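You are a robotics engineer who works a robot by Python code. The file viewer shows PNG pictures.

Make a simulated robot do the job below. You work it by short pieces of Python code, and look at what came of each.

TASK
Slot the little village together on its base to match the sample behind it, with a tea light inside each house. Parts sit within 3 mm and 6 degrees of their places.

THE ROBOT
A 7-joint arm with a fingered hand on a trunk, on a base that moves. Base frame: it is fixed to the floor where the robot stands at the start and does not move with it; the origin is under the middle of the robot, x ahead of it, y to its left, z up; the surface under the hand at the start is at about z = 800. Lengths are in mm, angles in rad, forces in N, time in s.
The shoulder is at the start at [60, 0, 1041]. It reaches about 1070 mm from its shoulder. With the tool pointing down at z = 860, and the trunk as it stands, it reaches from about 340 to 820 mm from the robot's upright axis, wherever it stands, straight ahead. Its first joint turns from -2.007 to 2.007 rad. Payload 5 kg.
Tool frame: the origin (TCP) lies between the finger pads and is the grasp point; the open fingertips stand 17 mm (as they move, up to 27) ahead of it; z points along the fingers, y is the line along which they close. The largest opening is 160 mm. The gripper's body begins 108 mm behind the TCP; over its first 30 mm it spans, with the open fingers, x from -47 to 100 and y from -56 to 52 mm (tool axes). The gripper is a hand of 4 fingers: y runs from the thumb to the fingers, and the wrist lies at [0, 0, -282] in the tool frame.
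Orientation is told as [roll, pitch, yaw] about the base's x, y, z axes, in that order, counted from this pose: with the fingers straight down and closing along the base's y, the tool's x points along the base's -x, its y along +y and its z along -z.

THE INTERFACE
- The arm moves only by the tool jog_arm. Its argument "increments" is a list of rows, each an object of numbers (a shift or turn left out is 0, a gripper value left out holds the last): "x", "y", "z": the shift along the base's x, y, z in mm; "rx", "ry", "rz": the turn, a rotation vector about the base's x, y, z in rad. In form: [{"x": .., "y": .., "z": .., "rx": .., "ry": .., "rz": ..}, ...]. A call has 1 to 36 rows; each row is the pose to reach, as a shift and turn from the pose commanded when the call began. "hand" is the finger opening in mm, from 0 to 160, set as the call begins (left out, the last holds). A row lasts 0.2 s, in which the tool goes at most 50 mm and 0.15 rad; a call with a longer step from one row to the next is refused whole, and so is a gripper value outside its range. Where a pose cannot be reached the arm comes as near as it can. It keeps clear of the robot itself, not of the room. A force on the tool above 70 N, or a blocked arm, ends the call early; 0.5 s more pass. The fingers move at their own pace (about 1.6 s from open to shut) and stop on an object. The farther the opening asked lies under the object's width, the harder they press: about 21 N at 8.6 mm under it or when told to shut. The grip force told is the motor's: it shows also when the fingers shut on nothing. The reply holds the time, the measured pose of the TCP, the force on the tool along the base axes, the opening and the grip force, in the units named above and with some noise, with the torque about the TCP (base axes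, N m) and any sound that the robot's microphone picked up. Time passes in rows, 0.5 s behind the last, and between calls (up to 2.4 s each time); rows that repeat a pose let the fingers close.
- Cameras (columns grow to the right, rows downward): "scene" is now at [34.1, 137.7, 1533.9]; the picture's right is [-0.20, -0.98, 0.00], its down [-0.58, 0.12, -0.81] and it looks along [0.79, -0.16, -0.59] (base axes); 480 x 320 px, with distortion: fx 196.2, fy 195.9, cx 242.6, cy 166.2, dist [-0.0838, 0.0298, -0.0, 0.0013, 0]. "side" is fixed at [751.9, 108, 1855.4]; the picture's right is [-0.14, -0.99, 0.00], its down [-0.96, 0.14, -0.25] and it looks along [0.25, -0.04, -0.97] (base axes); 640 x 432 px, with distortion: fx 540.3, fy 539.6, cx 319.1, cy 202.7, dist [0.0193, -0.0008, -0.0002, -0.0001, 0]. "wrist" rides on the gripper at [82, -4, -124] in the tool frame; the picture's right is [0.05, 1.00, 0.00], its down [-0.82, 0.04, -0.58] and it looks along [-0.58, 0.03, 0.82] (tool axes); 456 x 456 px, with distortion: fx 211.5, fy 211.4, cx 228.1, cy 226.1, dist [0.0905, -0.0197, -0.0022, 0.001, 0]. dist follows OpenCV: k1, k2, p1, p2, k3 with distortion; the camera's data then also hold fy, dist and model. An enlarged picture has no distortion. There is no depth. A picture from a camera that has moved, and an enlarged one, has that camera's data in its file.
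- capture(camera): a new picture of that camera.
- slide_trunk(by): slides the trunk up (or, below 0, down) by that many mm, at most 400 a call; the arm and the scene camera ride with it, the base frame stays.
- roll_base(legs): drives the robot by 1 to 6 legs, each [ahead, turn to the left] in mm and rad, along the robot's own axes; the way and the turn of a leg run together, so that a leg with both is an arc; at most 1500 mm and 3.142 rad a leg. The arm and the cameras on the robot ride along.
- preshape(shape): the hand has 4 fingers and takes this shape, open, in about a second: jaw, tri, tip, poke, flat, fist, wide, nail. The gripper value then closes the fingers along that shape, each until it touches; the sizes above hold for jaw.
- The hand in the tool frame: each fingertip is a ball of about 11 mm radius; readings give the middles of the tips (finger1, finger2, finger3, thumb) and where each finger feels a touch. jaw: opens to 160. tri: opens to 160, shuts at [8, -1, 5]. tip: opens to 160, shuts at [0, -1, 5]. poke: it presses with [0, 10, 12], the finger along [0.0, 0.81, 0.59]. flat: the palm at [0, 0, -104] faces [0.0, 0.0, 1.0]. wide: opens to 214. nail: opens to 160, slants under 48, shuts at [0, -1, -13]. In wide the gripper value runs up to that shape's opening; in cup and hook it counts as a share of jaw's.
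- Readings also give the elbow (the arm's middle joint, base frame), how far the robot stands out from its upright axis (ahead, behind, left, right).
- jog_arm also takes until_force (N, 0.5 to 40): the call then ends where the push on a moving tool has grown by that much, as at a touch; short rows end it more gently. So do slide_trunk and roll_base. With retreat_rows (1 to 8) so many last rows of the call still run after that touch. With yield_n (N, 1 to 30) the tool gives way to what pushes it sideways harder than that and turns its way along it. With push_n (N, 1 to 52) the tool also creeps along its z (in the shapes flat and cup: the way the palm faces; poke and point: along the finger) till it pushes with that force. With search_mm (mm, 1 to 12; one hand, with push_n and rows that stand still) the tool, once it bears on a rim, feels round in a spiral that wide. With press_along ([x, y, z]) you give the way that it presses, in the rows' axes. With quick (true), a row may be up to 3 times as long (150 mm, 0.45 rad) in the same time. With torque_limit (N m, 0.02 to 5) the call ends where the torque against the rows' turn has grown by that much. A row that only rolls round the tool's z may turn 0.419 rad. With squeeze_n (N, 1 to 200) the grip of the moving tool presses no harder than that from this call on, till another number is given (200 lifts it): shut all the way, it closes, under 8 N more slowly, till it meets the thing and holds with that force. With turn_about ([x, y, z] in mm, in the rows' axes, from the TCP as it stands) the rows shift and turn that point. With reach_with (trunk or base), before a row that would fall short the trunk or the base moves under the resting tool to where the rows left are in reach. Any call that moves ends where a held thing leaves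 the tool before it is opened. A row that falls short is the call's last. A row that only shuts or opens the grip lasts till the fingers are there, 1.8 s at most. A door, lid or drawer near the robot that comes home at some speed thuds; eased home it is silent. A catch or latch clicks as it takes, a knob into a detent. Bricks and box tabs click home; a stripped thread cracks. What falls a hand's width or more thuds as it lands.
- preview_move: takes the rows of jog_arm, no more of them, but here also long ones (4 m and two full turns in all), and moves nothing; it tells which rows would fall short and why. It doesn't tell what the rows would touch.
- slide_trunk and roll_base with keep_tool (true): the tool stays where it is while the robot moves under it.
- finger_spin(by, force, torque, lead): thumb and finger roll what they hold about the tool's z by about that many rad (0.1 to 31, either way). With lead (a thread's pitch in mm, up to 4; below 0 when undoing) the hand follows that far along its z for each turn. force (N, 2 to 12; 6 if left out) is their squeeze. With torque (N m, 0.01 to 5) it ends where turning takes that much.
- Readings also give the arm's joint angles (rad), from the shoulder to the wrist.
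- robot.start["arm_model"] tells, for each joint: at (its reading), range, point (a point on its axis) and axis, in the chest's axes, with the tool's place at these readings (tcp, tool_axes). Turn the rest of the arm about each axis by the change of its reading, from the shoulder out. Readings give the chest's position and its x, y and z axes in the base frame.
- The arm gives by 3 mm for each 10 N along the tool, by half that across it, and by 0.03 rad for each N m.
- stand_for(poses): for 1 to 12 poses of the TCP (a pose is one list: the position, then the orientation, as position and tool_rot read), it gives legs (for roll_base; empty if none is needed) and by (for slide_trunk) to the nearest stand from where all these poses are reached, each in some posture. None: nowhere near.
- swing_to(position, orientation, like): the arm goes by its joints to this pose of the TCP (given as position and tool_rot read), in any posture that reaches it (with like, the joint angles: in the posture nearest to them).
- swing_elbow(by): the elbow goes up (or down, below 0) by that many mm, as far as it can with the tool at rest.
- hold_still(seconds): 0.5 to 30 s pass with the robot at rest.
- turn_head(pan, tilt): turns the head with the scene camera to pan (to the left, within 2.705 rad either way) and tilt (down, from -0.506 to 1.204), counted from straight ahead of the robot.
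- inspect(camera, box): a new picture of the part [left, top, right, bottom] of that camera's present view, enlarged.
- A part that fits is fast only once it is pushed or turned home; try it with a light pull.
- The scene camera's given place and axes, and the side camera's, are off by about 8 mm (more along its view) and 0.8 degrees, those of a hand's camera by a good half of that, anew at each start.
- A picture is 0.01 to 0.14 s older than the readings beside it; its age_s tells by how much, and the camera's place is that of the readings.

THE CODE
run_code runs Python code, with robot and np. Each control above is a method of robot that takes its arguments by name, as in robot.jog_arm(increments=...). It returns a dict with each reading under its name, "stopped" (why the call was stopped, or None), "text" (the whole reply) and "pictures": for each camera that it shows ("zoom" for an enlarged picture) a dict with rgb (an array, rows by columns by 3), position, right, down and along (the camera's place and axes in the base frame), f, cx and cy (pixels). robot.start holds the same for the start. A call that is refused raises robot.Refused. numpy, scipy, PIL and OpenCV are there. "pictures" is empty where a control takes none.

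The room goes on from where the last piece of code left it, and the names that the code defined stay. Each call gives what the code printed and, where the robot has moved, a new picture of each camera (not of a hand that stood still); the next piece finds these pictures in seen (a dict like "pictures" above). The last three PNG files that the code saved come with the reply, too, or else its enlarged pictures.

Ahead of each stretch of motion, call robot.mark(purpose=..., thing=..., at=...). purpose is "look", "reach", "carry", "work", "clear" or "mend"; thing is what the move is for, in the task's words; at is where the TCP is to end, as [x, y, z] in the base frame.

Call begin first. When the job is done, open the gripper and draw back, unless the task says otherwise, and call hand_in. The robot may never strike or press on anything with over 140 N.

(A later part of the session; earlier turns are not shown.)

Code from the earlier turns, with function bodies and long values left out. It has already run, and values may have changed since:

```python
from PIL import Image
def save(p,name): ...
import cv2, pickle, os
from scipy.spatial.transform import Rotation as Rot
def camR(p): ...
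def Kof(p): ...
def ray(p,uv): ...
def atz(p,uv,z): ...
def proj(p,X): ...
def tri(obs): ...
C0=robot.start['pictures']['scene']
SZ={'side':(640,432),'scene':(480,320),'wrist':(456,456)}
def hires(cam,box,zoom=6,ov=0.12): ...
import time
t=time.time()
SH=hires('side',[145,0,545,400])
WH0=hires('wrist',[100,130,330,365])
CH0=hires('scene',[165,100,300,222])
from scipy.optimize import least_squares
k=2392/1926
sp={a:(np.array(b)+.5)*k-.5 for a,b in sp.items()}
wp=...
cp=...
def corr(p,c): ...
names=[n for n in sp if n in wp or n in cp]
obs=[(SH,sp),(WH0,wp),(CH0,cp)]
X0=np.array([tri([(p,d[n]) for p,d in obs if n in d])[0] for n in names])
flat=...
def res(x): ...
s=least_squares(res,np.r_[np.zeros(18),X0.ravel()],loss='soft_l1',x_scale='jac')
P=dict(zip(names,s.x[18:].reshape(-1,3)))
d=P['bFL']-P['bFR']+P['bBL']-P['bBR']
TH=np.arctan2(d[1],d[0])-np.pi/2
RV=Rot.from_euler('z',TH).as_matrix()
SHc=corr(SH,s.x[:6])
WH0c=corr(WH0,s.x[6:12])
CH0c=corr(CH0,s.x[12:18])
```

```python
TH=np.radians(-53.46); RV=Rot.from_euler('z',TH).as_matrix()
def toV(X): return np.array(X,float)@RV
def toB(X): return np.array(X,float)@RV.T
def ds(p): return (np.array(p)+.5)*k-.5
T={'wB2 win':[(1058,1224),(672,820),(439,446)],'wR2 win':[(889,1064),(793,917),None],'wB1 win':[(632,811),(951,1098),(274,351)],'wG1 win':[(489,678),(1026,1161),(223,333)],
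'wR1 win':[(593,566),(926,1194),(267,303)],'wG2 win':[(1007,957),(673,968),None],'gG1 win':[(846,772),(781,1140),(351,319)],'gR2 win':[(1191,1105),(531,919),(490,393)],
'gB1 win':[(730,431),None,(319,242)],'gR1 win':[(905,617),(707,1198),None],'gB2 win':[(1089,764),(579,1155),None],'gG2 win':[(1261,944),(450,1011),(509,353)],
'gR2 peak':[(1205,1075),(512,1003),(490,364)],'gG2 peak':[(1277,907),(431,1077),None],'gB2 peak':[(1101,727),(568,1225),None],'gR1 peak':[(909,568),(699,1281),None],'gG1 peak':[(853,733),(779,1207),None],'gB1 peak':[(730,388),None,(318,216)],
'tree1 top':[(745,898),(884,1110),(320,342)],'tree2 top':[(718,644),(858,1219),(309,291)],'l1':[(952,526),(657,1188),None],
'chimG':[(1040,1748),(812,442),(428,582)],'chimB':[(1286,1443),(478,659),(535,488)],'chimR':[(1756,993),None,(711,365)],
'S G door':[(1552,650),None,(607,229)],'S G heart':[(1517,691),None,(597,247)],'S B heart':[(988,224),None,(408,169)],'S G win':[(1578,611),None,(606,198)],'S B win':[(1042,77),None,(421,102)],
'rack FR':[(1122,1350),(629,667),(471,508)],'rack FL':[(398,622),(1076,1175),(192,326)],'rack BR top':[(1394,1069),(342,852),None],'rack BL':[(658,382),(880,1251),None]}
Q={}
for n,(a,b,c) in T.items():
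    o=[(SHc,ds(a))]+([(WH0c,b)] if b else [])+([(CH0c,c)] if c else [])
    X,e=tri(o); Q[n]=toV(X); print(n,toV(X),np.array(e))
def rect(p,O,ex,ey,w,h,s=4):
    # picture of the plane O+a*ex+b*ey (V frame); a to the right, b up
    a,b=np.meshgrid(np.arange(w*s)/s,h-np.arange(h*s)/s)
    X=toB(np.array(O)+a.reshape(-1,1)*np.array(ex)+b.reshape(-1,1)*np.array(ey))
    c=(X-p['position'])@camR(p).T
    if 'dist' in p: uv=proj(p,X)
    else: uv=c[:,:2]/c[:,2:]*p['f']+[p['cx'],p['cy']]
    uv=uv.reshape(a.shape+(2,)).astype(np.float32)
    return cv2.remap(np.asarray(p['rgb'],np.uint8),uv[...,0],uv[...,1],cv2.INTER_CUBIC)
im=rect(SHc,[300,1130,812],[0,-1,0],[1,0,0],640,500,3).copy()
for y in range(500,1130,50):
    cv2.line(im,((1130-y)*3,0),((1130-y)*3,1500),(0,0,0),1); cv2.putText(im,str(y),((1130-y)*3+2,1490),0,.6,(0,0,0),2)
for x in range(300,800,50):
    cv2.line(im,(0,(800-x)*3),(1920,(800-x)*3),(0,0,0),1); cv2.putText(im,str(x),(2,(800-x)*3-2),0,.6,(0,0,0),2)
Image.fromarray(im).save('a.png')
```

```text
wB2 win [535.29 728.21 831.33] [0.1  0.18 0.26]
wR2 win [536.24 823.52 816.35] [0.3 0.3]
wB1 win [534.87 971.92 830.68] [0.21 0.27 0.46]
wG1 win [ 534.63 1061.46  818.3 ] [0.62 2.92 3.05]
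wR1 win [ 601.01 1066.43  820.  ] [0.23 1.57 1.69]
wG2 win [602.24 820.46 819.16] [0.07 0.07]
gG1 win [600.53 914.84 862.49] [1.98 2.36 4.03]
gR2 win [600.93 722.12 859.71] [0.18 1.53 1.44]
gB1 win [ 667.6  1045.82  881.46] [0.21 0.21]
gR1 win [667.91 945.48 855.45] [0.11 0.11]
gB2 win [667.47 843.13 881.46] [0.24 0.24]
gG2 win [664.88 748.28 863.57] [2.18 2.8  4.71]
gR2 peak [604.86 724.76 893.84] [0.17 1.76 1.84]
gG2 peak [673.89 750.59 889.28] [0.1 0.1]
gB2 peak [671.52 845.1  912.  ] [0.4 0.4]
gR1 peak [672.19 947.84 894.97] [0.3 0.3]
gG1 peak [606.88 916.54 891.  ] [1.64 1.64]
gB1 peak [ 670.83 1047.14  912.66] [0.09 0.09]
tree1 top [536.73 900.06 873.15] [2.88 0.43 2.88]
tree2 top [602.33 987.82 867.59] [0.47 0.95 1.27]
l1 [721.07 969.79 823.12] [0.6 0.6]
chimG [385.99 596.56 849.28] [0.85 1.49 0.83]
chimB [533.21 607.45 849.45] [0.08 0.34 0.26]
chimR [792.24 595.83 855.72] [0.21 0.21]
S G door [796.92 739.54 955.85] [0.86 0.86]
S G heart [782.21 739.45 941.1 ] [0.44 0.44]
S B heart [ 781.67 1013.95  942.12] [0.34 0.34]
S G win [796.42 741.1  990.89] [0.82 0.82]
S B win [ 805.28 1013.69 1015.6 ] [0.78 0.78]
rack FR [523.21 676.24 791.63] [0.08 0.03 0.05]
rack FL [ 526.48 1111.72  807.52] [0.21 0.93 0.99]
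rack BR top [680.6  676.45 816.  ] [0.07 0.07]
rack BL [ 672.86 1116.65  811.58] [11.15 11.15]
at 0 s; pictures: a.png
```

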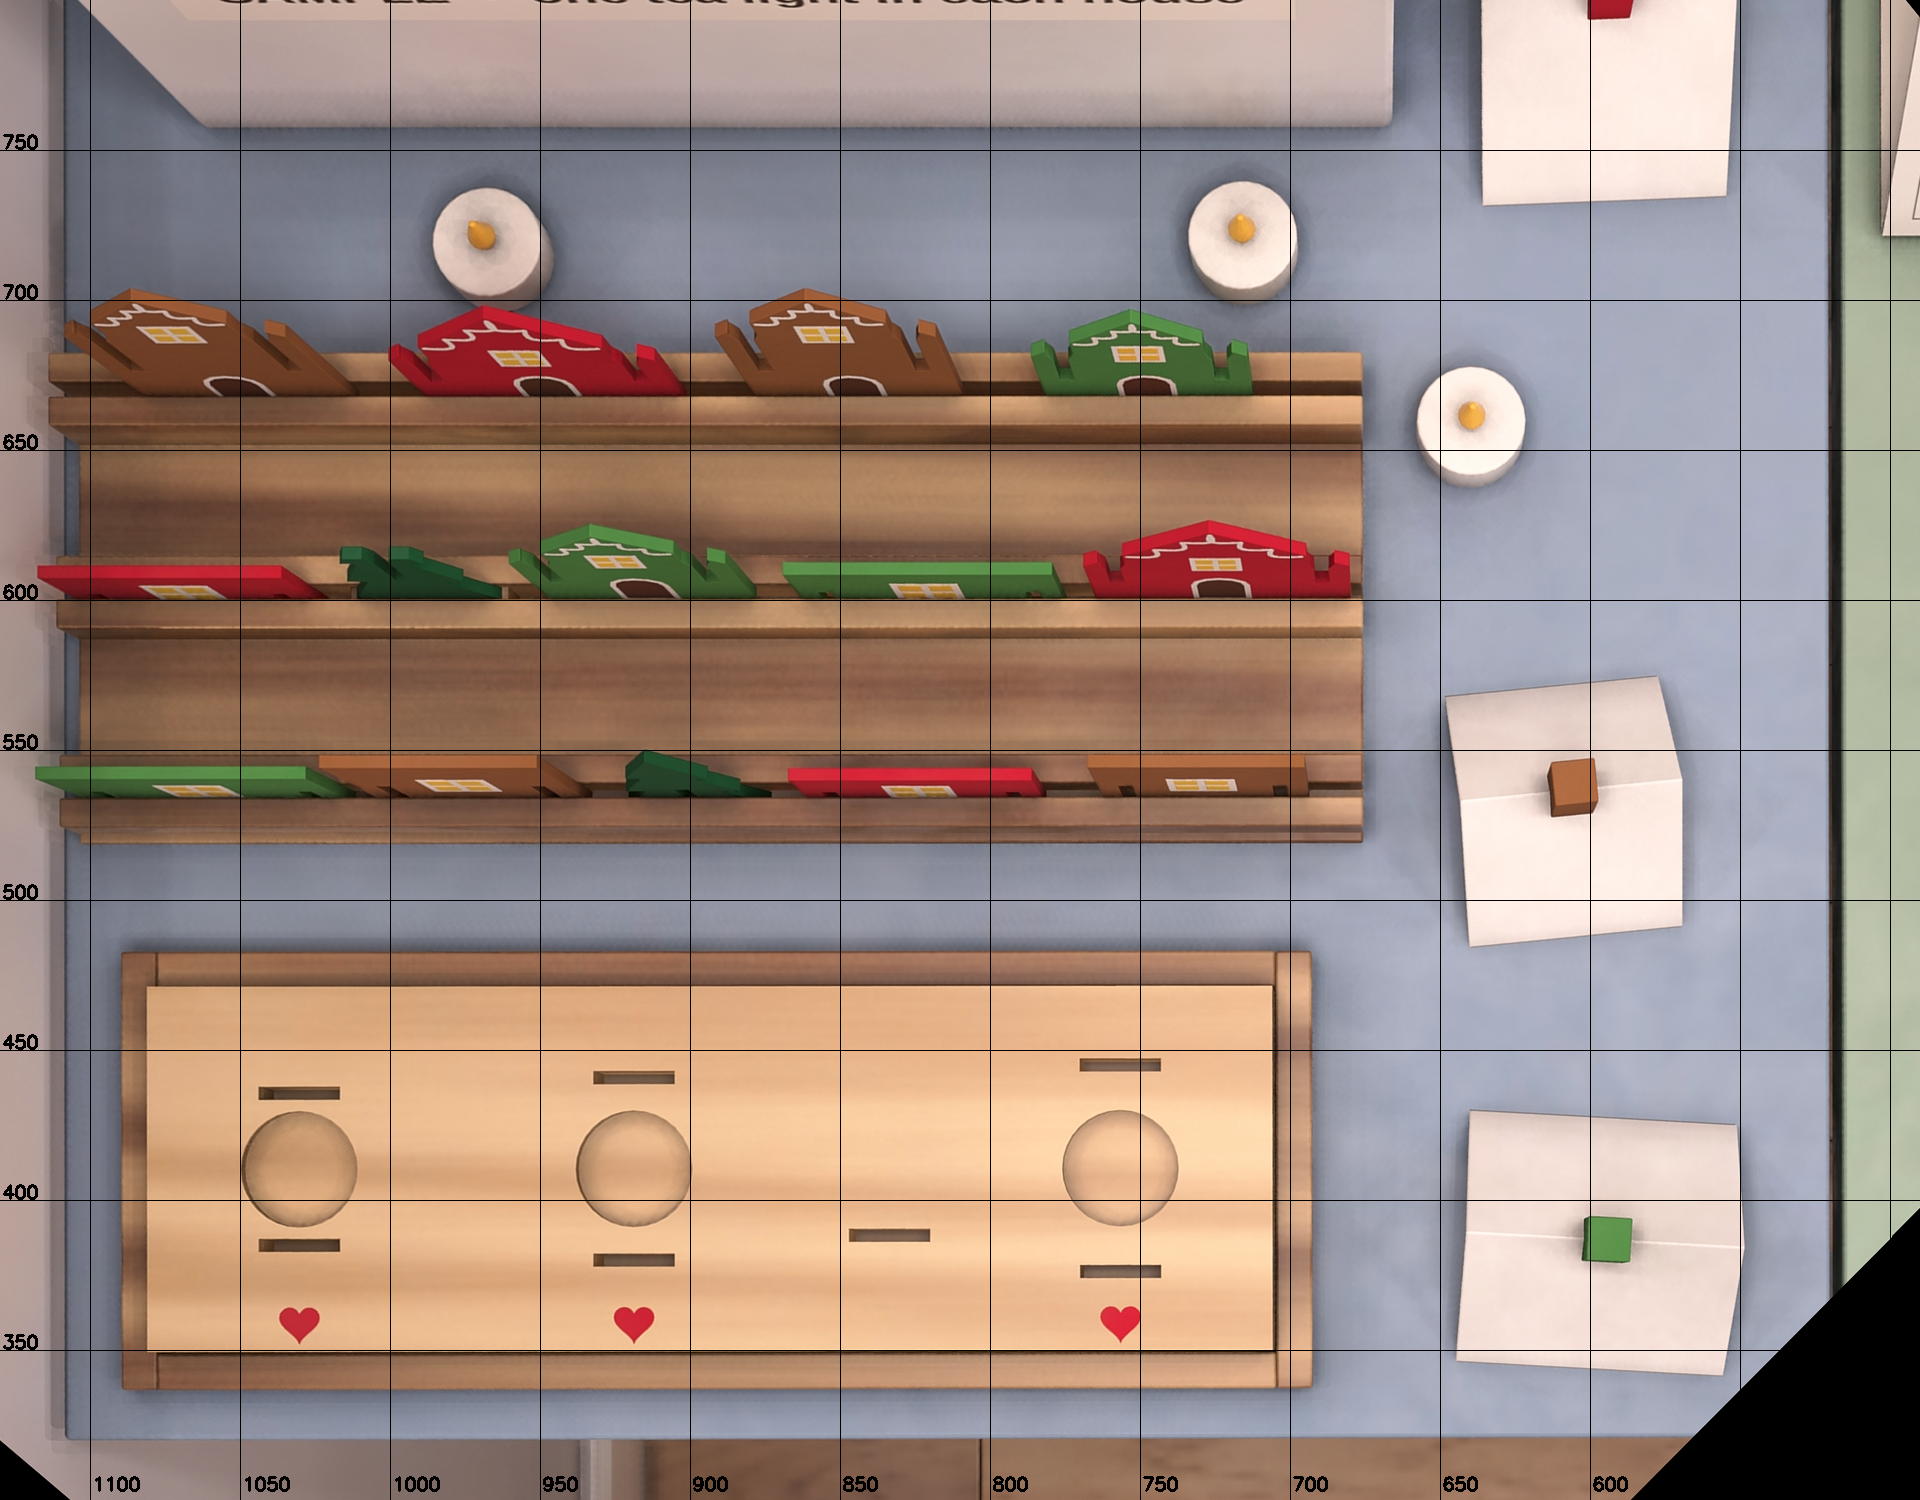

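```python
for uv in [(5,1606),(325,1272),(5,1560),(310,1250)]: print('skirt',toV(atz(SHc,ds(uv),0))[0],toV(atz(SHc,ds(uv),80))[0])
for uv in [(1097,352),(1350,217),(1100,420),(1350,290)]: print('skirtW',toV(atz(WH0c,uv,0))[0],toV(atz(WH0c,uv,80))[0])
def grid(im,s,y0,z1,step=20,dy=-1):
    im=im.copy();h,w=im.shape[:2]
    for y in range(int(np.ceil((y0-w/s)/step)*step),int(y0)+1,step):
        c=int(round((y0-y)*s)); cv2.line(im,(c,h-12),(c,h),(0,0,0),1); cv2.line(im,(c,0),(c,8),(0,0,0),1); cv2.putText(im,str(y),(c+2,h-3),0,.4,(0,0,0),1)
    for z in range(int(np.ceil((z1-h/s)/10)*10),int(z1)+1,10):
        c=int(round((z1-z)*s)); cv2.line(im,(0,c),(10,c),(0,0,0),1); cv2.putText(im,str(z),(12,c+4),0,.4,(0,0,0),1)
    return im
rows=[]
for X,z1 in [(534.8,880),(601.2,905),(667.7,920)]:
    for p in (SHc,WH0c):
        rows.append(grid(rect(p,[X,1125,795],[0,-1,0],[0,0,1],460,z1-795,4),4,1125,z1))
Image.fromarray(np.vstack(rows[:4])).save('a.png');Image.fromarray(np.vstack(rows[4:])).save('b.png')
```

```text
skirt [ -35.29 1107.4     0.  ] [ -18.05 1088.48   80.  ]
skirt [ 278.03 1123.05    0.  ] [ 281.77 1103.45   80.  ]
skirt [ -15.05 1131.23    0.  ] [   1.32 1111.27   80.  ]
skirt [ 281.03 1142.41    0.  ] [ 284.64 1121.98   80.  ]
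skirtW [ 315.42 1094.04    0.  ] [ 313.58 1049.32   80.  ]
skirtW [  50.33 1097.68    0.  ] [  66.1  1052.71   80.  ]
skirtW [ 346.47 1169.05    0.  ] [ 342.57 1119.34   80.  ]
skirtW [  74.91 1171.43    0.  ] [  89.05 1121.56   80.  ]
at 0 s; pictures: a.png, b.png
```

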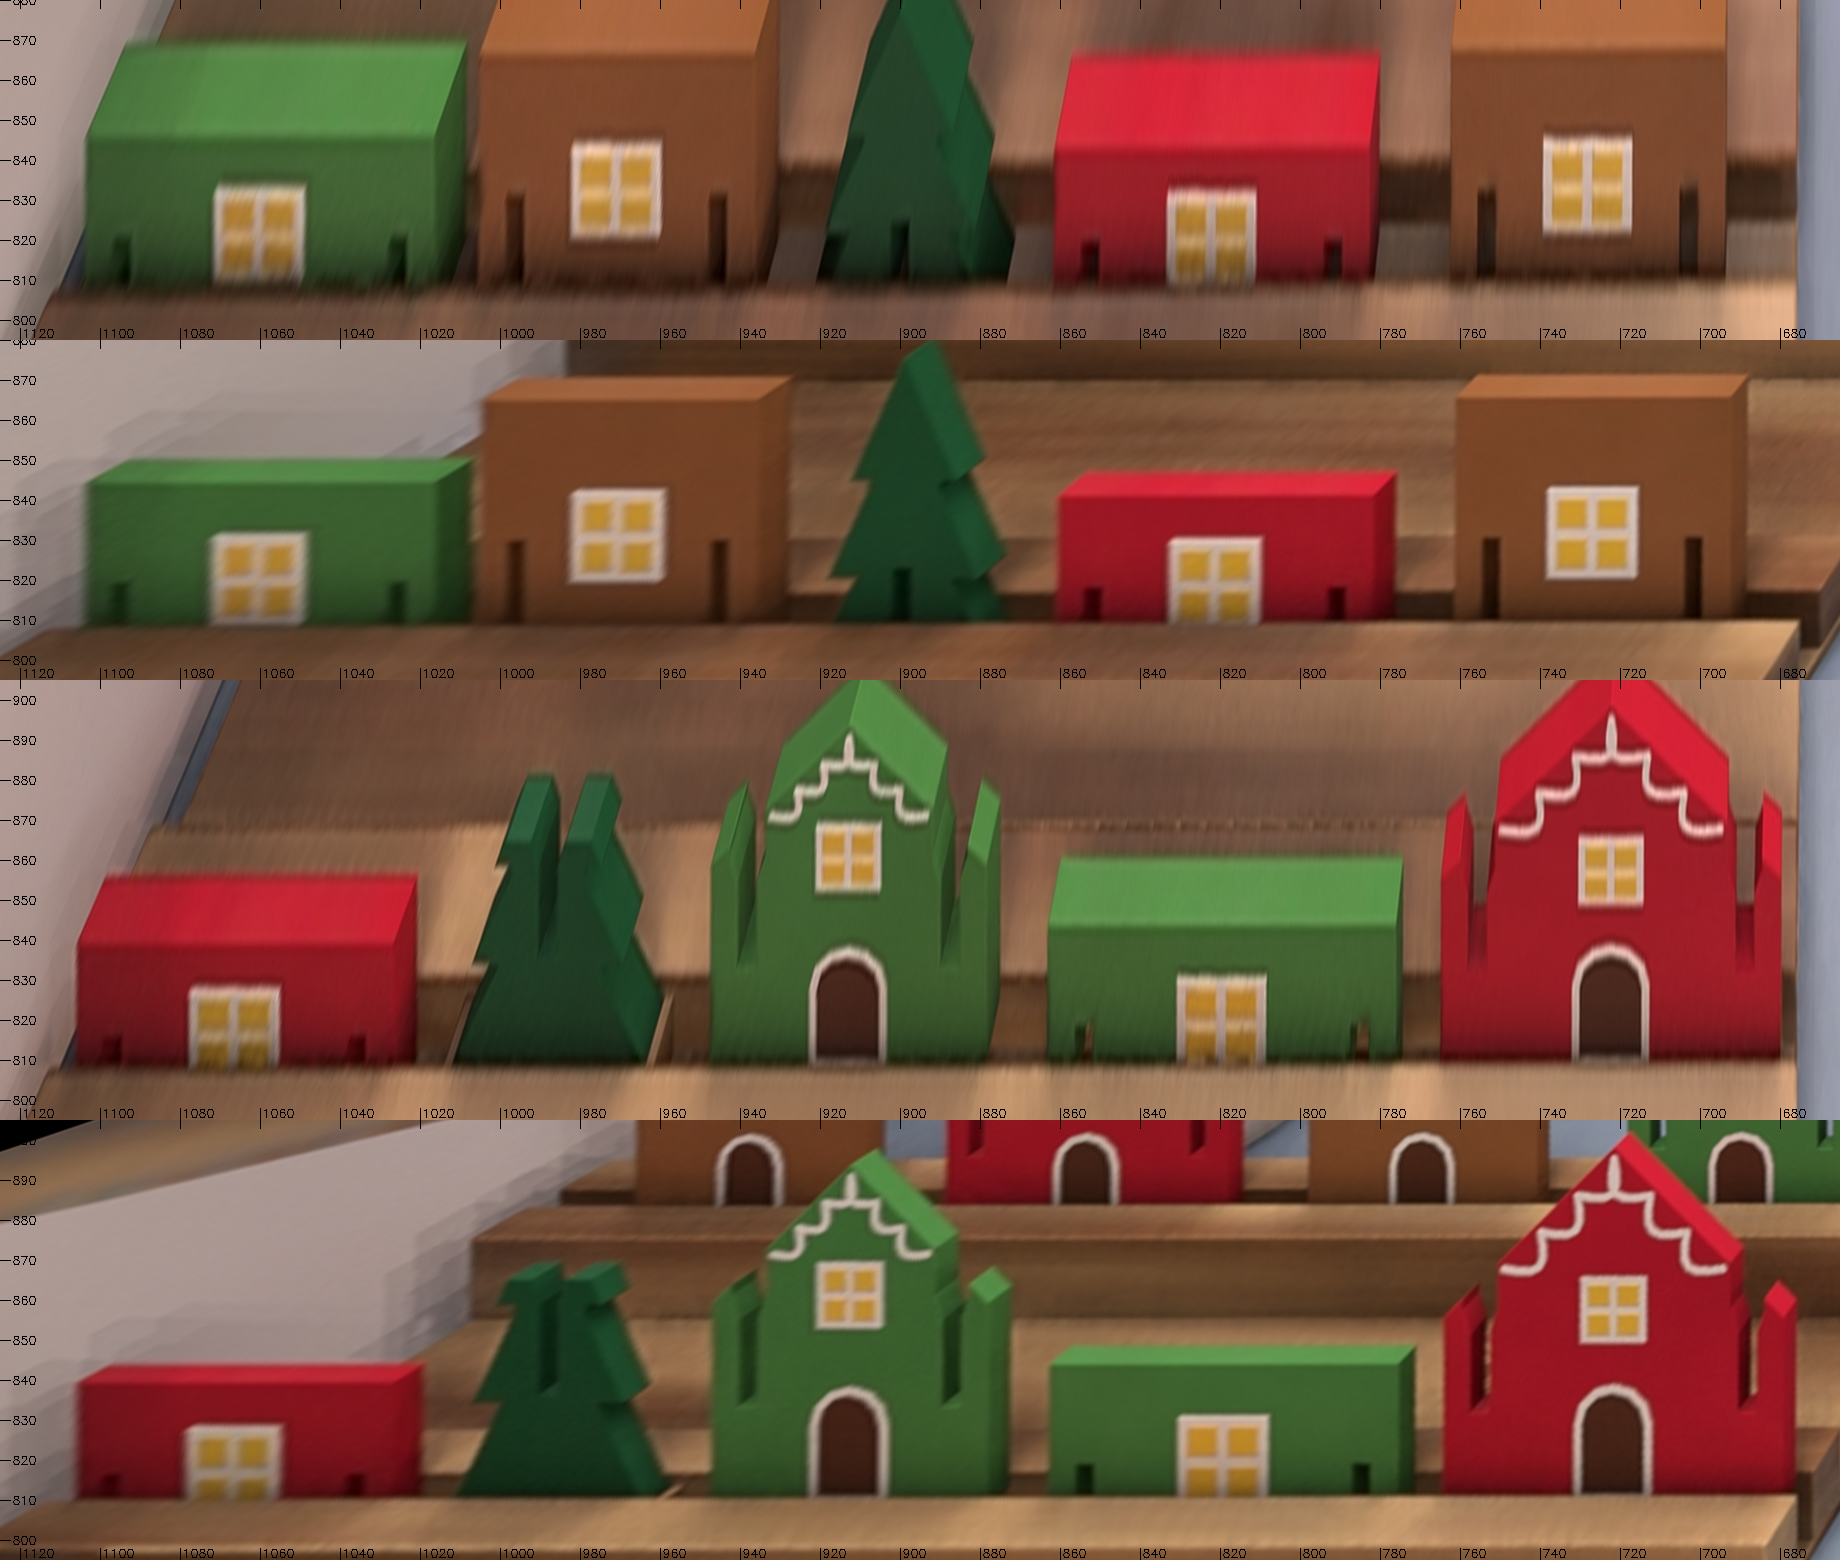

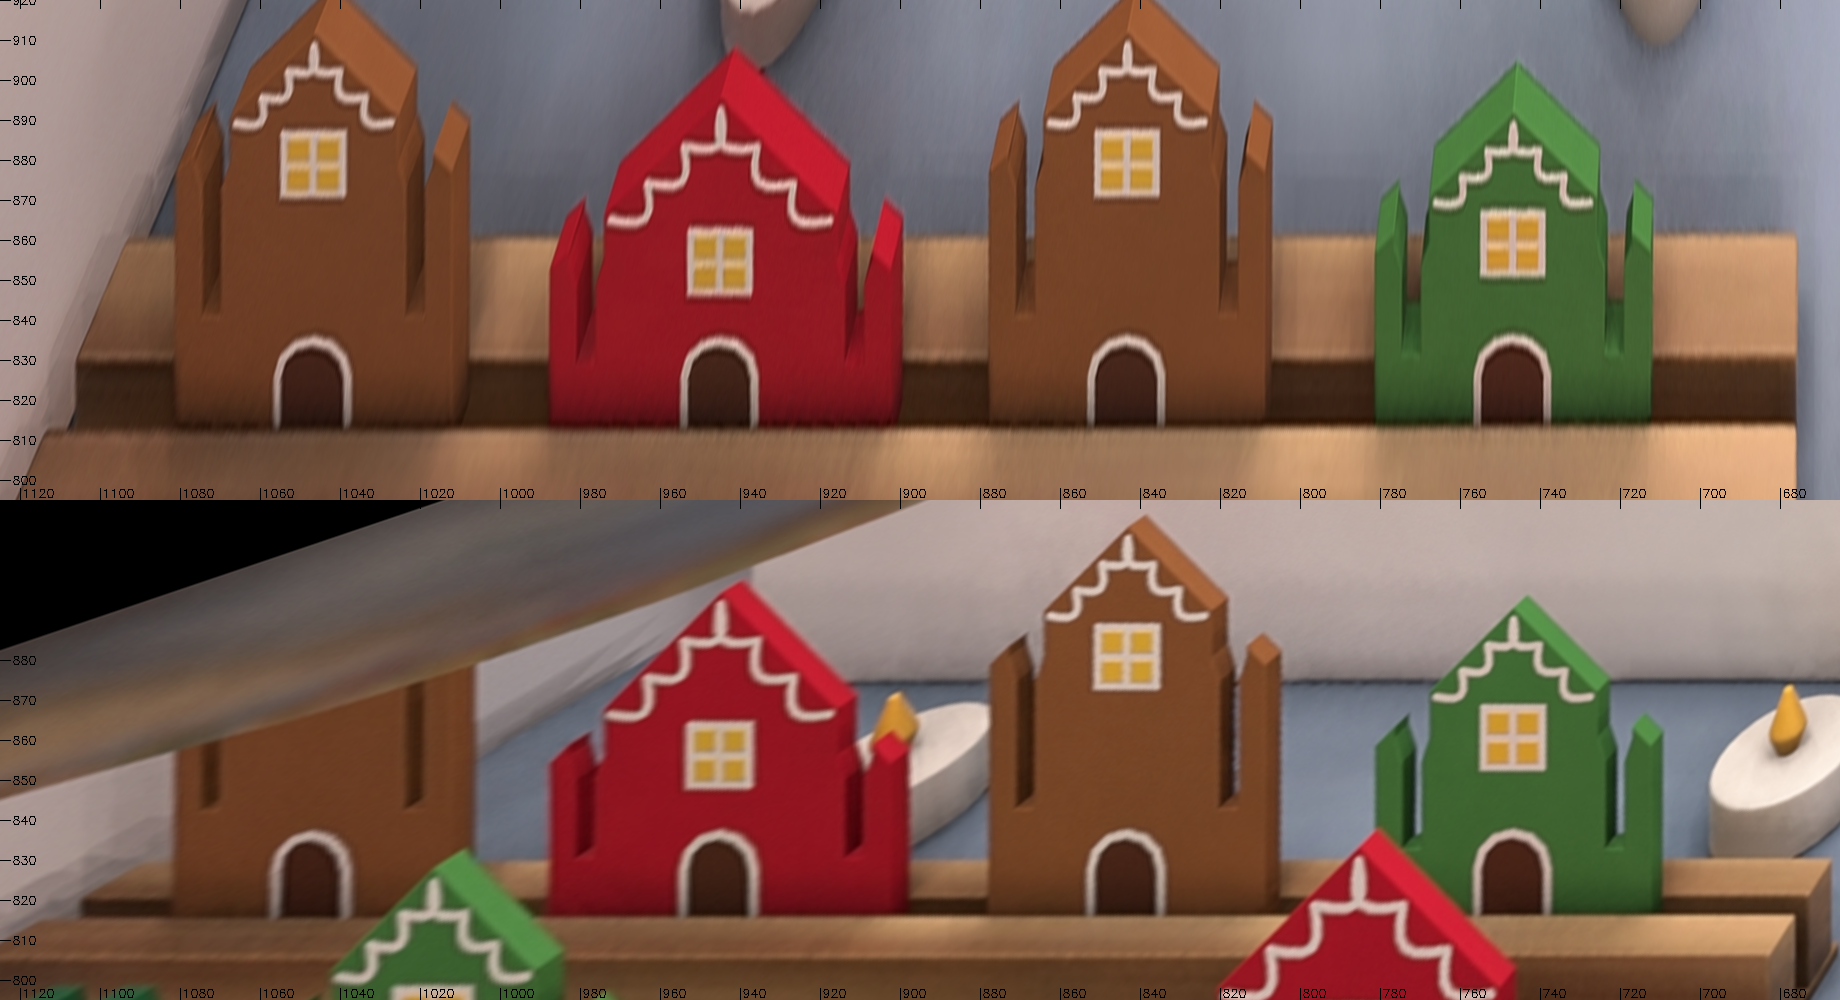

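```python
r=robot.inspect(camera='scene',box=[150,170,330,320]); z=r['pictures']['zoom']; save(z,'a.png'); ZS=z
print('stool foot wrist',toV(atz(WH0c,(990,150),0))[0])
for uv in [(208,258),(194,238),(238,284),(247,289),(90,308)]: print(uv,toV(atz(C0,uv,0))[0])
for uv in [(284,720),(300,680),(340,660)]: print('seat',toV(atz(CH0c,uv,450))[0])
AM=robot.start['arm_model']
def fk(q,chest=np.zeros(3),Rc=np.eye(3),full=False):
    T=np.eye(4);pts=[]
    for i in range(7):
        a=np.array(AM['axis'][i]);a=a/np.linalg.norm(a);p=np.array(AM['point'][i])
        R=Rot.from_rotvec(a*(q[i]-AM['at'][i])).as_matrix();M=np.eye(4);M[:3,:3]=R;M[:3,3]=p-R@p
        pts.append(T[:3,:3]@p+T[:3,3]);T=T@M
    P=T[:3,:3]@np.array(AM['tcp'])+T[:3,3];R=T[:3,:3]@np.array(AM['tool_axes']).T
    if full: return chest+Rc@P,Rc@R,[chest+Rc@p for p in pts]
    return chest+Rc@P,Rc@R
R0=np.diag([-1.,1,-1])
lo,hi=np.array(AM['range']).T
def ik(P,R,q0,chest=np.zeros(3),Rc=np.eye(3),w=0.5,lim=True):
    q0=np.array(q0,float)
    def f(q):
        p,r=fk(q,chest,Rc);return np.r_[p-P,Rot.from_matrix(r@R.T).as_rotvec()*300,w*(q-q0)*np.array([.1,.1,10,.1,.1,.1,.1])]
    s=least_squares(f,np.clip(q0,lo+.01,hi-.01),bounds=(lo,hi) if lim else (-np.inf,np.inf))
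    return s.x,np.linalg.norm(s.fun[:6])
q0=np.array(AM['at']);P0,Rr=fk(q0)
for g in ([.18,.27,.27,1.52,1.6,-1.63,0.2],[.18,.27,.27,1.52,-2.7,-1.63,2.1]):
    print(ik(P0,Rr,g))
```

```text
stool foot wrist [311.39 847.47   0.  ]
(208, 258) [335.44 875.74   0.  ]
(194, 238) [ 373.07 1113.05    0.  ]
(238, 284) [351.87 555.12   0.  ]
(247, 289) [370.04 482.81   0.  ]
(90, 308) [-460.07 1190.84    0.  ]
seat [399.02 852.46 450.  ]
seat [449.27 883.61 450.  ]
seat [501.51 871.84 450.  ]
(array([ 0.93,  0.94,  1.75,  1.58,  2.86, -2.05,  3.  ]), np.float64(19.38979996218508))
(array([ 0.18,  0.27,  0.27,  1.52, -2.73, -1.63,  2.16]), np.float64(8.362695422505395e-07))
at 0 s; pictures: a.png
```

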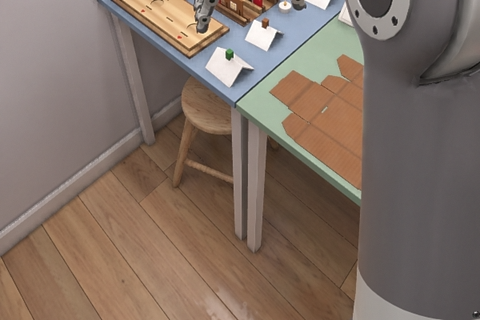

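```python
robot.mark(purpose='look',thing='floor in front of the table',at=[590.8,22.2,1079.1])
r=robot.turn_head(pan=0.0,tilt=1.05)
print(r['text'])
```

```text
time_s: 1.3
position: [590.8, 22.2, 1079.1]
tool_rot: [0.001, 0.001, 0.001]
ft_force: [0.5, 0.3, -0.7]
wrist_torque: [0.0, -0.03, 0.01]
width: 160.3
grasp_force: 0.1
shape: jaw
fingertips: [[30.1, 90.0, 7.7], [0.1, 89.6, 7.4], [-30.4, 89.5, 6.9], [-0.1, -92.1, 4.4]]
joint angles: [0.18, 0.269, 0.272, 1.52, -0.56, 1.628, -1.96]
elbow: [201.0, -15.0, 1405.8]
trunk travel left (down, up): [-650.0, 340.0]
robot x, y, heading: [0.8, -0.4, -0.001]
stands out: [650.0, 302.0, 345.0, 345.0]
chest position: [0.2, -0.0, 1041.5]
chest axes: [[1.0, 0.0, -0.0001], [0.0, 1.0, -0.0001], [0.0001, 0.0001, 1.0]]
head pan, tilt: [0.0, 1.052]
at 1 s; pictures: scene, wrist, side
```

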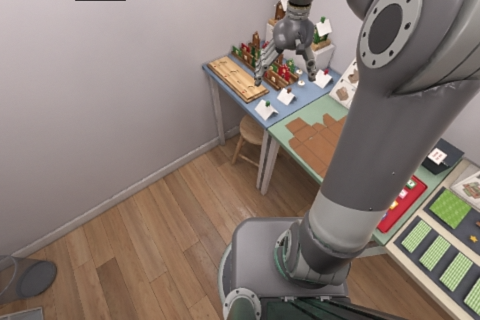

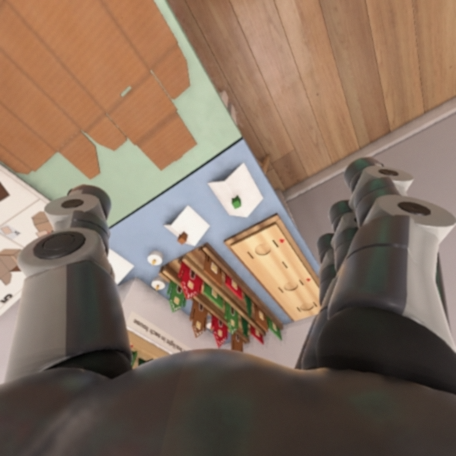

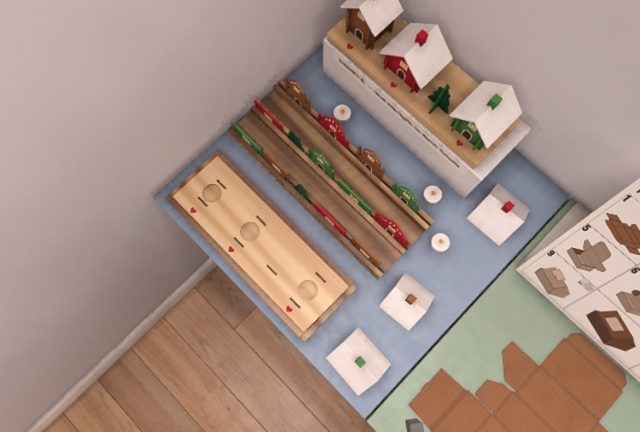

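```python
C1=seen['scene'];print({a:b for a,b in C1.items() if a!='rgb'})
r=robot.inspect(camera='scene',box=[180,150,435,320]); z=r['pictures']['zoom']; save(z,'a.png')
for uv in [(219,275),(222,262),(229,246),(220,295)]: print('base',atz(C1,uv,100)[0],atz(C1,uv,300)[0])
for uv in [(57,270),(40,260),(35,295)]: print('bin',toV(atz(C1,uv,0))[0])
for uv in [(233,163),(222,145),(258,188),(264,193),(0,268),(100,212)]: print(uv,toV(atz(C1,uv,0))[0])
for uv in [(250,218),(300,218),(232,235)]: print('chest',atz(C1,uv,900)[0],atz(C1,uv,700)[0])
def RtoolV(psi,alpha=0.,roll=0.):
    # tool axes in V: yaw psi (deg); alpha: lean about tool y (deg; + moves the wrist toward tool +x); roll about tool x
    return Rot.from_euler('z',psi,degrees=True).as_matrix()@R0@Rot.from_euler('y',-alpha,degrees=True).as_matrix()@Rot.from_euler('x',roll,degrees=True).as_matrix()
def swivel(q):
    p,r,pts=fk(q,full=True); s,e,w=pts[1],pts[3],pts[5]
    a=(w-s)/np.linalg.norm(w-s); up=np.array([0,0,1.])-a*a[2]; up/=np.linalg.norm(up); le=np.cross(up,a)
    return np.degrees(np.arctan2((e-s)@le,(e-s)@up))
def iks(P,R,sw,q0,chest,Rc):
    def f(q):
        p,r=fk(q,chest,Rc);return np.r_[p-P,Rot.from_matrix(r@R.T).as_rotvec()*300,(swivel(q)-sw)]
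    s=least_squares(f,q0); return s.x,np.linalg.norm(s.fun)
print(swivel(q0))
chest=np.array([-50,720,1041.]);Rc=Rot.from_euler('z',10,degrees=True).as_matrix()
for nm,P,psi,al in [('gB1',(670,1046,900),90,0),('slotB',(385,1030,900),90,0),('gG2',(670,747,880),90,0),('wallB',(410,1055,880),180,0),('wallG',(410,730,860),180,0),('wG1',(537,1060,840),270,-24),('roofR',(793,595,850),90,0),('wB2',(537,727,860),90,0)]:
  for sw in(-35,0,25):
    o=[]
    for g in ([0,.3,.2,1.5,-.56,1.63,-1.96-np.radians(psi-(0 if psi<100 else 360))],[0,.3,.2,1.5,-2.7,-1.63,2.16-np.radians(psi)]):
        q,e=iks(np.array(P),RtoolV(psi,al),sw,np.array(g),chest,Rc);o.append((q.round(2),round(e,1)))
    print(nm,sw,o[0][0],o[0][1],o[1][0][4:],o[1][1])
```

```text
{'position': array([  11.6,  156.6, 1497.9]), 'right': array([-0., -1.,  0.]), 'down': array([-0.87,  0.  , -0.5 ]), 'along': array([ 0.5 , -0.  , -0.87]), 'f': 196.2, 'cx': 242.6, 'cy': 166.2, 'fy': 195.9, 'dist': array([-0.08,  0.03, -0.  ,  0.  ,  0.  ]), 'model': 'radial', 'age_s': 0.097}
base [ 12.54 306.91 100.  ] [ 12.41 285.41 300.  ]
base [ 89.58 291.08 100.  ] [ 78.43 271.84 300.  ]
base [189.84 248.21 100.  ] [164.34 235.11 300.  ]
base [-98.7  295.46 100.  ] [-82.92 275.59 300.  ]
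bin [-1172.27   892.91     0.  ]
bin [-1259.52  1036.25     0.  ]
bin [-1315.19   820.32     0.  ]
(233, 163) [341.63 865.98   0.  ]
(222, 145) [ 371.95 1088.55    0.  ]
(258, 188) [368.9 545.9   0. ]
(264, 193) [380.46 481.95   0.  ]
(0, 268) [-1481.6   1146.16     0.  ]
(100, 212) [-787.64 1132.9     0.  ]
chest [169.75 133.82 900.  ] [222.65 126.2  700.  ]
chest [168.68 -20.25 900.  ] [221.22 -79.41 700.  ]
chest [118.88 187.83 900.  ] [154.77 198.27 700.  ]
-4.799017428368286
gB1 -35 [ 0.    1.05  0.71  0.83 -1.13  1.71 -2.98] 0.0 [-3.23 -1.71  1.2 ] 0.0
gB1 0 [-0.27  0.96  0.    0.83 -0.48  1.61 -3.18] 0.0 [-2.66 -1.61  0.93] 0.0
gB1 25 [-0.47  1.01 -0.51  0.83 -0.07  1.66 -3.37] 0.0 [-2.21 -1.66  0.77] 0.0
slotB -35 [ 0.46  0.62  1.23  1.96 -1.03  1.25 -2.24] 0.0 [-3.48 -1.25  1.59] 0.0
slotB 0 [-0.5   0.3   0.    1.96 -0.28  1.04 -2.75] 0.0 [-2.86 -1.04  0.95] 0.0
slotB 25 [-1.34  0.49 -1.03  1.96  0.2   1.15 -3.21] 0.0 [-2.32 -1.15  0.55] 0.0
gG2 -35 [ 0.61  0.89  0.81  1.28 -1.06  1.46 -3.17] 0.0 [-3.36 -1.46  0.82] 0.0
gG2 0 [ 0.15  0.74  0.    1.28 -0.37  1.31 -3.48] 0.0 [-2.77 -1.31  0.39] 0.0
gG2 25 [-0.21  0.82 -0.6   1.28  0.07  1.39 -3.79] 0.0 [-2.28 -1.39  0.14] 0.0
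wallB -35 [ 0.32  0.68  1.1   1.86 -1.04  1.24  2.46] 0.0 [-3.5  -1.24  0.01] 0.0
wallB 0 [-0.51  0.4   0.    1.86 -0.28  1.03  1.98] 0.0 [-2.87 -1.03 -0.61] 0.0
wallB 25 [-1.2   0.56 -0.88  1.86  0.21  1.14  1.52] 0.0 [-2.31 -1.14 -1.  ] 0.0
wallG -35 [ 1.32  0.6   1.36  2.23 -1.06  1.09  1.97] 0.0 [-3.62 -1.09 -0.58] 0.0
wallG 0 [ 0.18  0.2   0.    2.23 -0.22  0.83  1.35] 0.0 [-2.92 -0.83 -1.35] 0.0
wallG 25 [-0.88  0.45 -1.21  2.23  0.33  0.97  0.78] 0.0 [-2.3  -0.97 -1.85] 0.0
wG1 -35 [ 0.42  0.82  0.9   1.7  -0.56  0.81  0.45] 0.0 [-3.29 -0.81 -2.27] 0.0
wG1 0 [-0.21  0.61  0.    1.7   0.36  0.87 -0.26] 0.0 [-2.33 -0.87 -2.95] 0.0
wG1 25 [-0.72  0.73 -0.69  1.7   0.75  1.16 -0.64] 0.0 [-1.76 -1.16 -3.15] 0.0
roofR -35 [ 0.41  1.38  0.72  0.2  -1.33  1.93 -3.87] 12.3 [-3.39 -1.94  0.54] 12.3
roofR 0 [ 0.4   1.37  0.55  0.2  -1.15  1.91 -3.88] 12.3 [-2.91 -1.9   0.48] 12.3
roofR 25 [ 0.4   1.37  0.55  0.2  -1.16  1.91 -3.88] 12.3 [-2.56 -1.89  0.44] 12.3
wB2 -35 [ 0.96  0.71  1.04  1.83 -1.05  1.2  -2.92] 0.0 [-3.53 -1.2   0.88] 0.0
wB2 0 [ 0.18  0.46  0.    1.83 -0.27  0.99 -3.41] 0.0 [-2.88 -0.99  0.26] 0.0
wB2 25 [-0.46  0.6  -0.82  1.83  0.24  1.11 -3.87] 0.0 [-2.3  -1.11 -0.13] 0.0
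at 1 s; pictures: a.png
```

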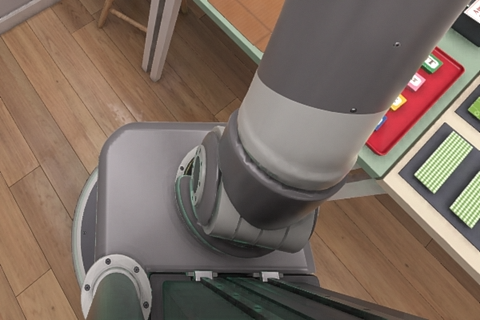

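```python
for uv in [(384,245),(268,128),(480,310)]: print('table edge',toV(atz(C1,uv,790))[0])
zz=r['pictures']['zoom']
print('leg',toV(atz(zz,(322,198),300))[0],toV(atz(zz,(378,186),700))[0], 'legs',toV(atz(zz,(155,80),0))[0],toV(atz(zz,(145,69),0))[0],'stool',toV(atz(zz,(101,26),0))[0])
for st in [(-25,730,15),(-25,730,30)]:
  chest=np.array([st[0],st[1],1041.]);Rc=Rot.from_euler('z',st[2],degrees=True).as_matrix()
  print(st)
  for nm,P,psi,al in [('wB1',(537,965,857),-270,0),('wR1',(603,1066,833),-270,10),('wR1up',(603,1066,950),-270,10),('wR2',(537,822,833),-270,0),('gB1',(670,1046,895),-90,-20),('l1',(720,965,805),-90,0),('roofR',(793,595,850),0,0),('wallB',(410,1055,880),-180,0),('wallG',(410,730,860),-180,0),('slotG',(376,756,880),-90,0)]:
    o=[]
    for sw in(-15,0,15,30):
        q,e=iks(np.array(P),RtoolV(psi,al),sw,np.array([0,.5,.0,1.5,-.4,1.4,-1.96-np.radians(psi)]),chest,Rc);o.append(q[[0,2,3,6]].round(2))
    print(nm,*o,round(e,1))
```

```text
table edge [ 329.5  -123.63  790.  ]
table edge [340.89 522.01 790.  ]
table edge [ 397.  -398.8  790. ]
leg [ 440.87 -205.99  300.  ] [ 367.11 -158.61  700.  ] legs [372.26 478.37   0.  ] [369.7  548.03   0.  ] stool [339.22 859.07   0.  ]
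(-25, 730, 15)
wB1 [0.24 0.5  1.76 3.52] [-0.15  0.    1.76  3.28] [-0.54 -0.5   1.76  3.01] [-0.8  -0.88  1.76  2.76] 0.0
wR1 [0.07 0.38 1.45 3.41] [-0.18  0.    1.45  3.18] [-0.44 -0.38  1.45  2.96] [-0.64 -0.72  1.45  2.76] 0.0
wR1up [0.09 0.43 1.35 3.33] [-0.18  0.    1.35  3.15] [-0.46 -0.43  1.35  2.95] [-0.67 -0.8   1.35  2.77] 0.0
wR2 [0.55 0.54 1.91 3.34] [0.11 0.   1.91 3.06] [-0.33 -0.54  1.91  2.75] [-0.62 -0.93  1.91  2.47] 0.0
gB1 [ 0.17  0.37  1.25 -0.03] [-0.05  0.    1.25 -0.21] [-0.26 -0.36  1.25 -0.39] [-0.44 -0.7   1.25 -0.55] 0.0
l1 [0.1  0.31 1.   0.06] [-0.05  0.    1.   -0.07] [-0.19 -0.31  1.   -0.21] [-0.32 -0.6   1.   -0.36] 0.0
roofR [ 0.51  0.27  0.4  -2.28] [ 0.46  0.    0.4  -2.33] [ 0.4  -0.27  0.4  -2.38] [ 0.35 -0.54  0.4  -2.44] 0.0
wallB [0.14 0.67 1.95 2.26] [-0.43  0.    1.95  1.99] [-0.99 -0.67  1.95  1.7 ] [-1.28 -1.07  1.95  1.43] 0.0
wallG [1.3  1.09 2.3  1.66] [0.3  0.   2.3  1.32] [-0.7  -1.08  2.3   0.95] [-0.9  -1.38  2.3   0.62] 0.0
slotG [-1.5  -1.64  2.38  0.14] [ 0.23  0.    2.38 -0.19] [ 1.96  1.64  2.38 -0.55] [ 1.95  1.53  2.38 -0.88] 0.0
(-25, 730, 30)
wB1 [0.53 0.5  1.76 3.49] [0.14 0.   1.76 3.25] [-0.25 -0.5   1.76  2.98] [-0.51 -0.89  1.76  2.73] 0.0
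wR1 [0.36 0.38 1.46 3.38] [0.1  0.   1.46 3.16] [-0.15 -0.38  1.46  2.93] [-0.36 -0.72  1.46  2.73] 0.0
wR1up [0.38 0.43 1.35 3.3 ] [0.1  0.   1.35 3.12] [-0.17 -0.43  1.35  2.93] [-0.39 -0.8   1.35  2.74] 0.0
wR2 [0.84 0.53 1.9  3.3 ] [0.4  0.   1.9  3.03] [-0.03 -0.53  1.9   2.72] [-0.31 -0.92  1.9   2.44] 0.0
gB1 [ 0.45  0.36  1.24 -0.05] [ 0.24  0.    1.24 -0.24] [ 0.02 -0.36  1.24 -0.41] [-0.15 -0.7   1.24 -0.58] 0.0
l1 [0.38 0.31 0.99 0.03] [ 0.24  0.    0.99 -0.09] [ 0.09 -0.31  0.99 -0.23] [-0.04 -0.6   0.99 -0.38] 0.0
roofR [ 0.79  0.56  0.2  -2.36] [ 0.79  0.55  0.2  -2.36] [ 0.79  0.54  0.2  -2.36] [ 0.79  0.54  0.2  -2.36] 3.5
wallB [0.44 0.68 1.97 2.23] [-0.13  0.    1.97  1.97] [-0.71 -0.68  1.97  1.67] [-1.   -1.08  1.97  1.39] 0.0
wallG [1.56 1.04 2.28 1.62] [0.6  0.   2.28 1.28] [-0.35 -1.04  2.28  0.91] [-0.57 -1.35  2.28  0.59] 0.0
slotG [1.9  1.45 2.36 0.09] [ 0.54  0.    2.36 -0.24] [-0.82 -1.45  2.36 -0.6 ] [-0.86 -1.58  2.36 -0.92] 0.0
at 1 s; pictures: none, as the robot has not moved
```

```python
from scipy.spatial.transform import Slerp
from scipy.ndimage import gaussian_filter1d
LAST={'r':r}
def poseV(r=None):
    r=r or LAST['r']
    return toV(r['position']), RV.T@Rot.from_euler('xyz',r['tool_rot']).as_matrix()@R0
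def angs(R):
    M=R@R0; e=Rot.from_matrix(M).as_euler('ZYX',degrees=True); return e  # psi, lean(+alpha), -roll
def brief(r):
    LAST['r']=r; P,R=poseV(r)
    print('t',r['time_s'],'V',P,'ang',angs(R),'F(V)',toV(r['ft_force']),'T(V)',toV(r['wrist_torque']),'w',r['width'],'grip',r['grasp_force'],'stop',r['stopped'])
    print('   q',r['joint angles'],'elbow',toV(r['elbow']).round(),'chest z',r['chest position'][2])
    ex=[l for l in r['text'].split('\n') if not any(l.startswith(s) for s in ('time_s','position','tool_rot','ft_force','wrist_torque','width','grasp_force','shape','joint angles','elbow','trunk travel','robot x','stands out','chest','head pan'))]
    print('  ',' | '.join(ex))
    return r
def plan(wps,v=40,w=0.13,rnd=25,start=None,vend=None):
    # wps: list of (P_V,R_V or None); corners rounded, eased in and out; returns poses
    P,R=start or poseV(); Ps=[P];Rs=[R]
    for p,r_ in wps: Ps.append(np.array(p,float));Rs.append(Rs[-1] if r_ is None else r_)
    DP=[P];DR=[np.zeros(3)];qs=[Rot.from_matrix(R).as_quat()]
    for i in range(1,len(Ps)):
        rv=Rot.from_matrix(Rs[i]@Rs[i-1].T).as_rotvec()
        n=max(1,int(np.ceil(max(np.linalg.norm(Ps[i]-Ps[i-1]),np.linalg.norm(rv)*v/w)*2)))
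        for j in range(1,n+1):
            DP.append(Ps[i-1]+(Ps[i]-Ps[i-1])*j/n); q=Rot.from_matrix(Rot.from_rotvec(rv*j/n).as_matrix()@Rs[i-1]).as_quat(); qs.append(q*np.sign(q@qs[-1]))
    D=np.c_[np.array(DP),np.array(qs)]
    if len(wps)>1 and rnd>0:
        m=min(int(rnd*4),len(D)-1); E=np.vstack([2*D[0]-D[m:0:-1],D,2*D[-1]-D[-2:-m-2:-1]])
        D=gaussian_filter1d(E,min(rnd,m/4),axis=0,mode='nearest')[m:-m]; D[0,:3]=Ps[0]; D[-1,:3]=Ps[-1]
    L=(len(D)-1)/2.
    n=max(2,int(np.ceil(L/v))+ (2 if L>v else 1))
    while True:
        sp=np.ones(n); sp[0]=.45; sp[-1]=.3
        if n>=5: sp[1]=.85; sp[-2]=.7
        if L/sp.sum()<=v*1.001: break
        n+=1
    idx=np.cumsum(sp)/sp.sum()*(len(D)-1)
    O=np.array([np.interp(idx,np.arange(len(D)),D[:,c]) for c in range(7)]).T
    out=[(o[:3],Rot.from_quat(o[3:]).as_matrix()) for o in O]; out[-1]=(Ps[-1],Rs[-1])
    return out
def rows_of(poses,start=None):
    P,R=start or poseV(); out=[]
    for p,r_ in poses:
        d=toB(p-P); rv=toB(Rot.from_matrix(r_@R.T).as_rotvec())
        out.append(dict(zip(('x','y','z','rx','ry','rz'),[round(float(a),5) for a in np.r_[d,rv]])))
    return out
def prev(wps,**kw):
    r=robot.preview_move(increments=rows_of(plan(wps,**kw))[:36]); print(r['text'])
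def go(wps,v=40,w=0.13,rnd=25,hold=0,**kw):
    ps=plan(wps,v,w,rnd); ps+= [ps[-1]]*hold
    assert len(ps)<=36,len(ps)
    return brief(robot.jog_arm(increments=rows_of(ps),**kw))
def mark(purpose,thing,P): robot.mark(purpose=purpose,thing=thing,at=[round(float(a),1) for a in toB(P)])
LAST['r']=robot.start
print(poseV(),angs(poseV()[1]),angs(RtoolV(30,10,5)))
wp_=[((400,610,1040),RtoolV(10))]
prev(wp_)
```

```text
(array([ 333.92,  487.89, 1079.1 ]), array([[-0.59, -0.8 , -0.  ],
       [-0.8 ,  0.59, -0.  ],
       [ 0.  ,  0.  , -1.  ]])) [53.52  0.06  0.06] [ 30. -10.  -5.]
every row is in reach
fingertips at the last pose, as now bent (base frame): [[768.0, 127.0, 1033.0], [790.0, 106.0, 1033.0], [812.0, 86.0, 1033.0], [665.0, -26.0, 1036.0]]
at 1 s; pictures: scene, wrist, side
```

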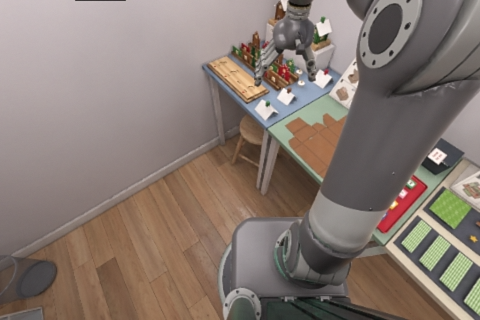

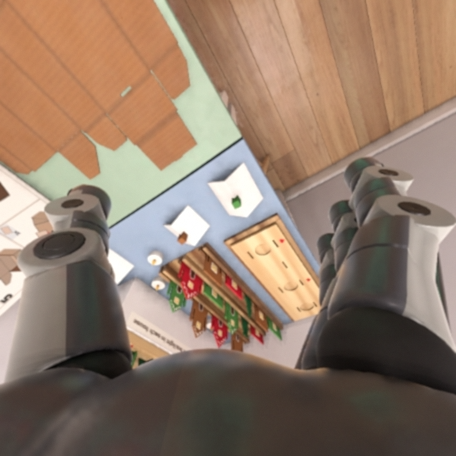

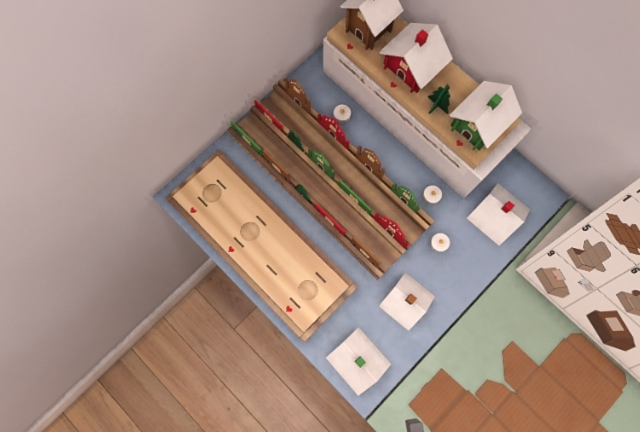

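```python
def angs(R):
    e=Rot.from_matrix(R@R0).as_euler('ZYX',degrees=True); return e*[1,-1,-1]
mark('reach','tea light',(400,620,1000))
r=go([((400,620,1000),RtoolV(10))])
r=brief(robot.roll_base(legs=[[0,0.986],[490,0],[340,-1.658]],keep_tool=True))
print(r['robot x, y, heading'],toV(list(r['robot x, y, heading'][:2])+[0]),np.degrees(r['robot x, y, heading'][2]-TH))
```

```text
t 3.3 V [ 399.71  617.99 1000.5 ] ang [10.03  0.17  0.17] F(V) [ 0.44  0.42 -0.1 ] T(V) [ 0.01  0.01 -0.02] w 160.3 grip 0.0 stop None
   q [-0.003, 0.717, 0.131, 1.023, -0.602, 1.688, -1.21] elbow [ 200.  279. 1306.] chest z 1041.5
   fingertips: [[30.8, 90.1, 6.4], [-0.4, 89.9, 6.1], [-29.6, 90.6, 5.4], [-0.1, -92.1, 4.4]] | joints allow a turn about the tool's z of: [5.585, -1.92]
t 35.2 V [ 403.45  614.97 1000.3 ] ang [ 8.94 -0.    0.06] F(V) [0.5 0.5 1. ] T(V) [-0.04  0.    0.01] w 160.3 grip 0.0 stop None
   q [0.829, -0.044, 0.239, 2.096, -0.346, 1.279, -2.435] elbow [  58.  742. 1430.] chest z 1041.0
   fingertips: [[30.8, 90.1, 6.4], [-0.4, 89.9, 6.1], [-29.6, 90.6, 5.4], [-0.1, -92.1, 4.4]] | cut short: leg 3
[569.8, 454.4, -0.684] [-25.83 728.34   0.  ] 14.26968681305169
at 35 s; pictures: scene, wrist, side
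```

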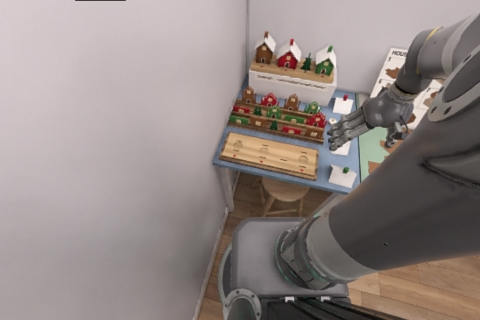

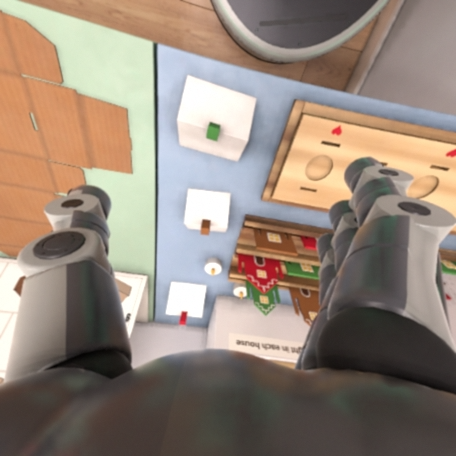

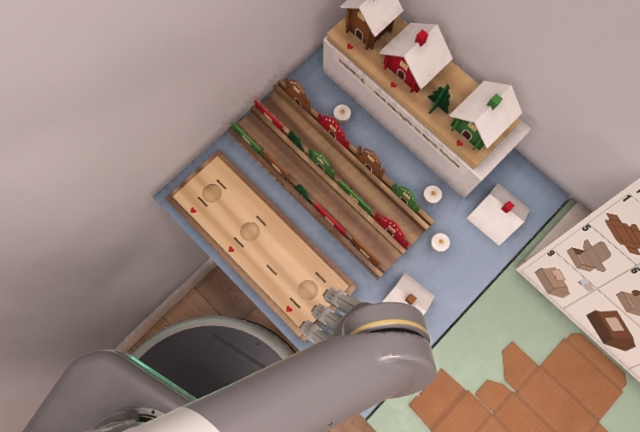

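```python
PICS={'SH':SH,'WH0':WH0,'CH0':CH0}
def shot(name,cam,box):
    p=hires(cam,box); p['reading']={k:v for k,v in LAST['r'].items() if k!='pictures'}; PICS[name]=p; save(p,name+'.png'); return p
CH1=shot('CH1','scene',[208,25,400,198])
WH1=shot('WH1','wrist',[150,50,456,370])
print(CH1['rgb'].shape,WH1['rgb'].shape,toV(CH1['position']),toV(WH1['position']))
```

```text
(1102, 1230, 3) (1860, 1754, 3) [ -49.65  886.51 1497.9 ] [ 323.9   598.99 1123.7 ]
at 35 s; pictures: CH1.png, WH1.png
```

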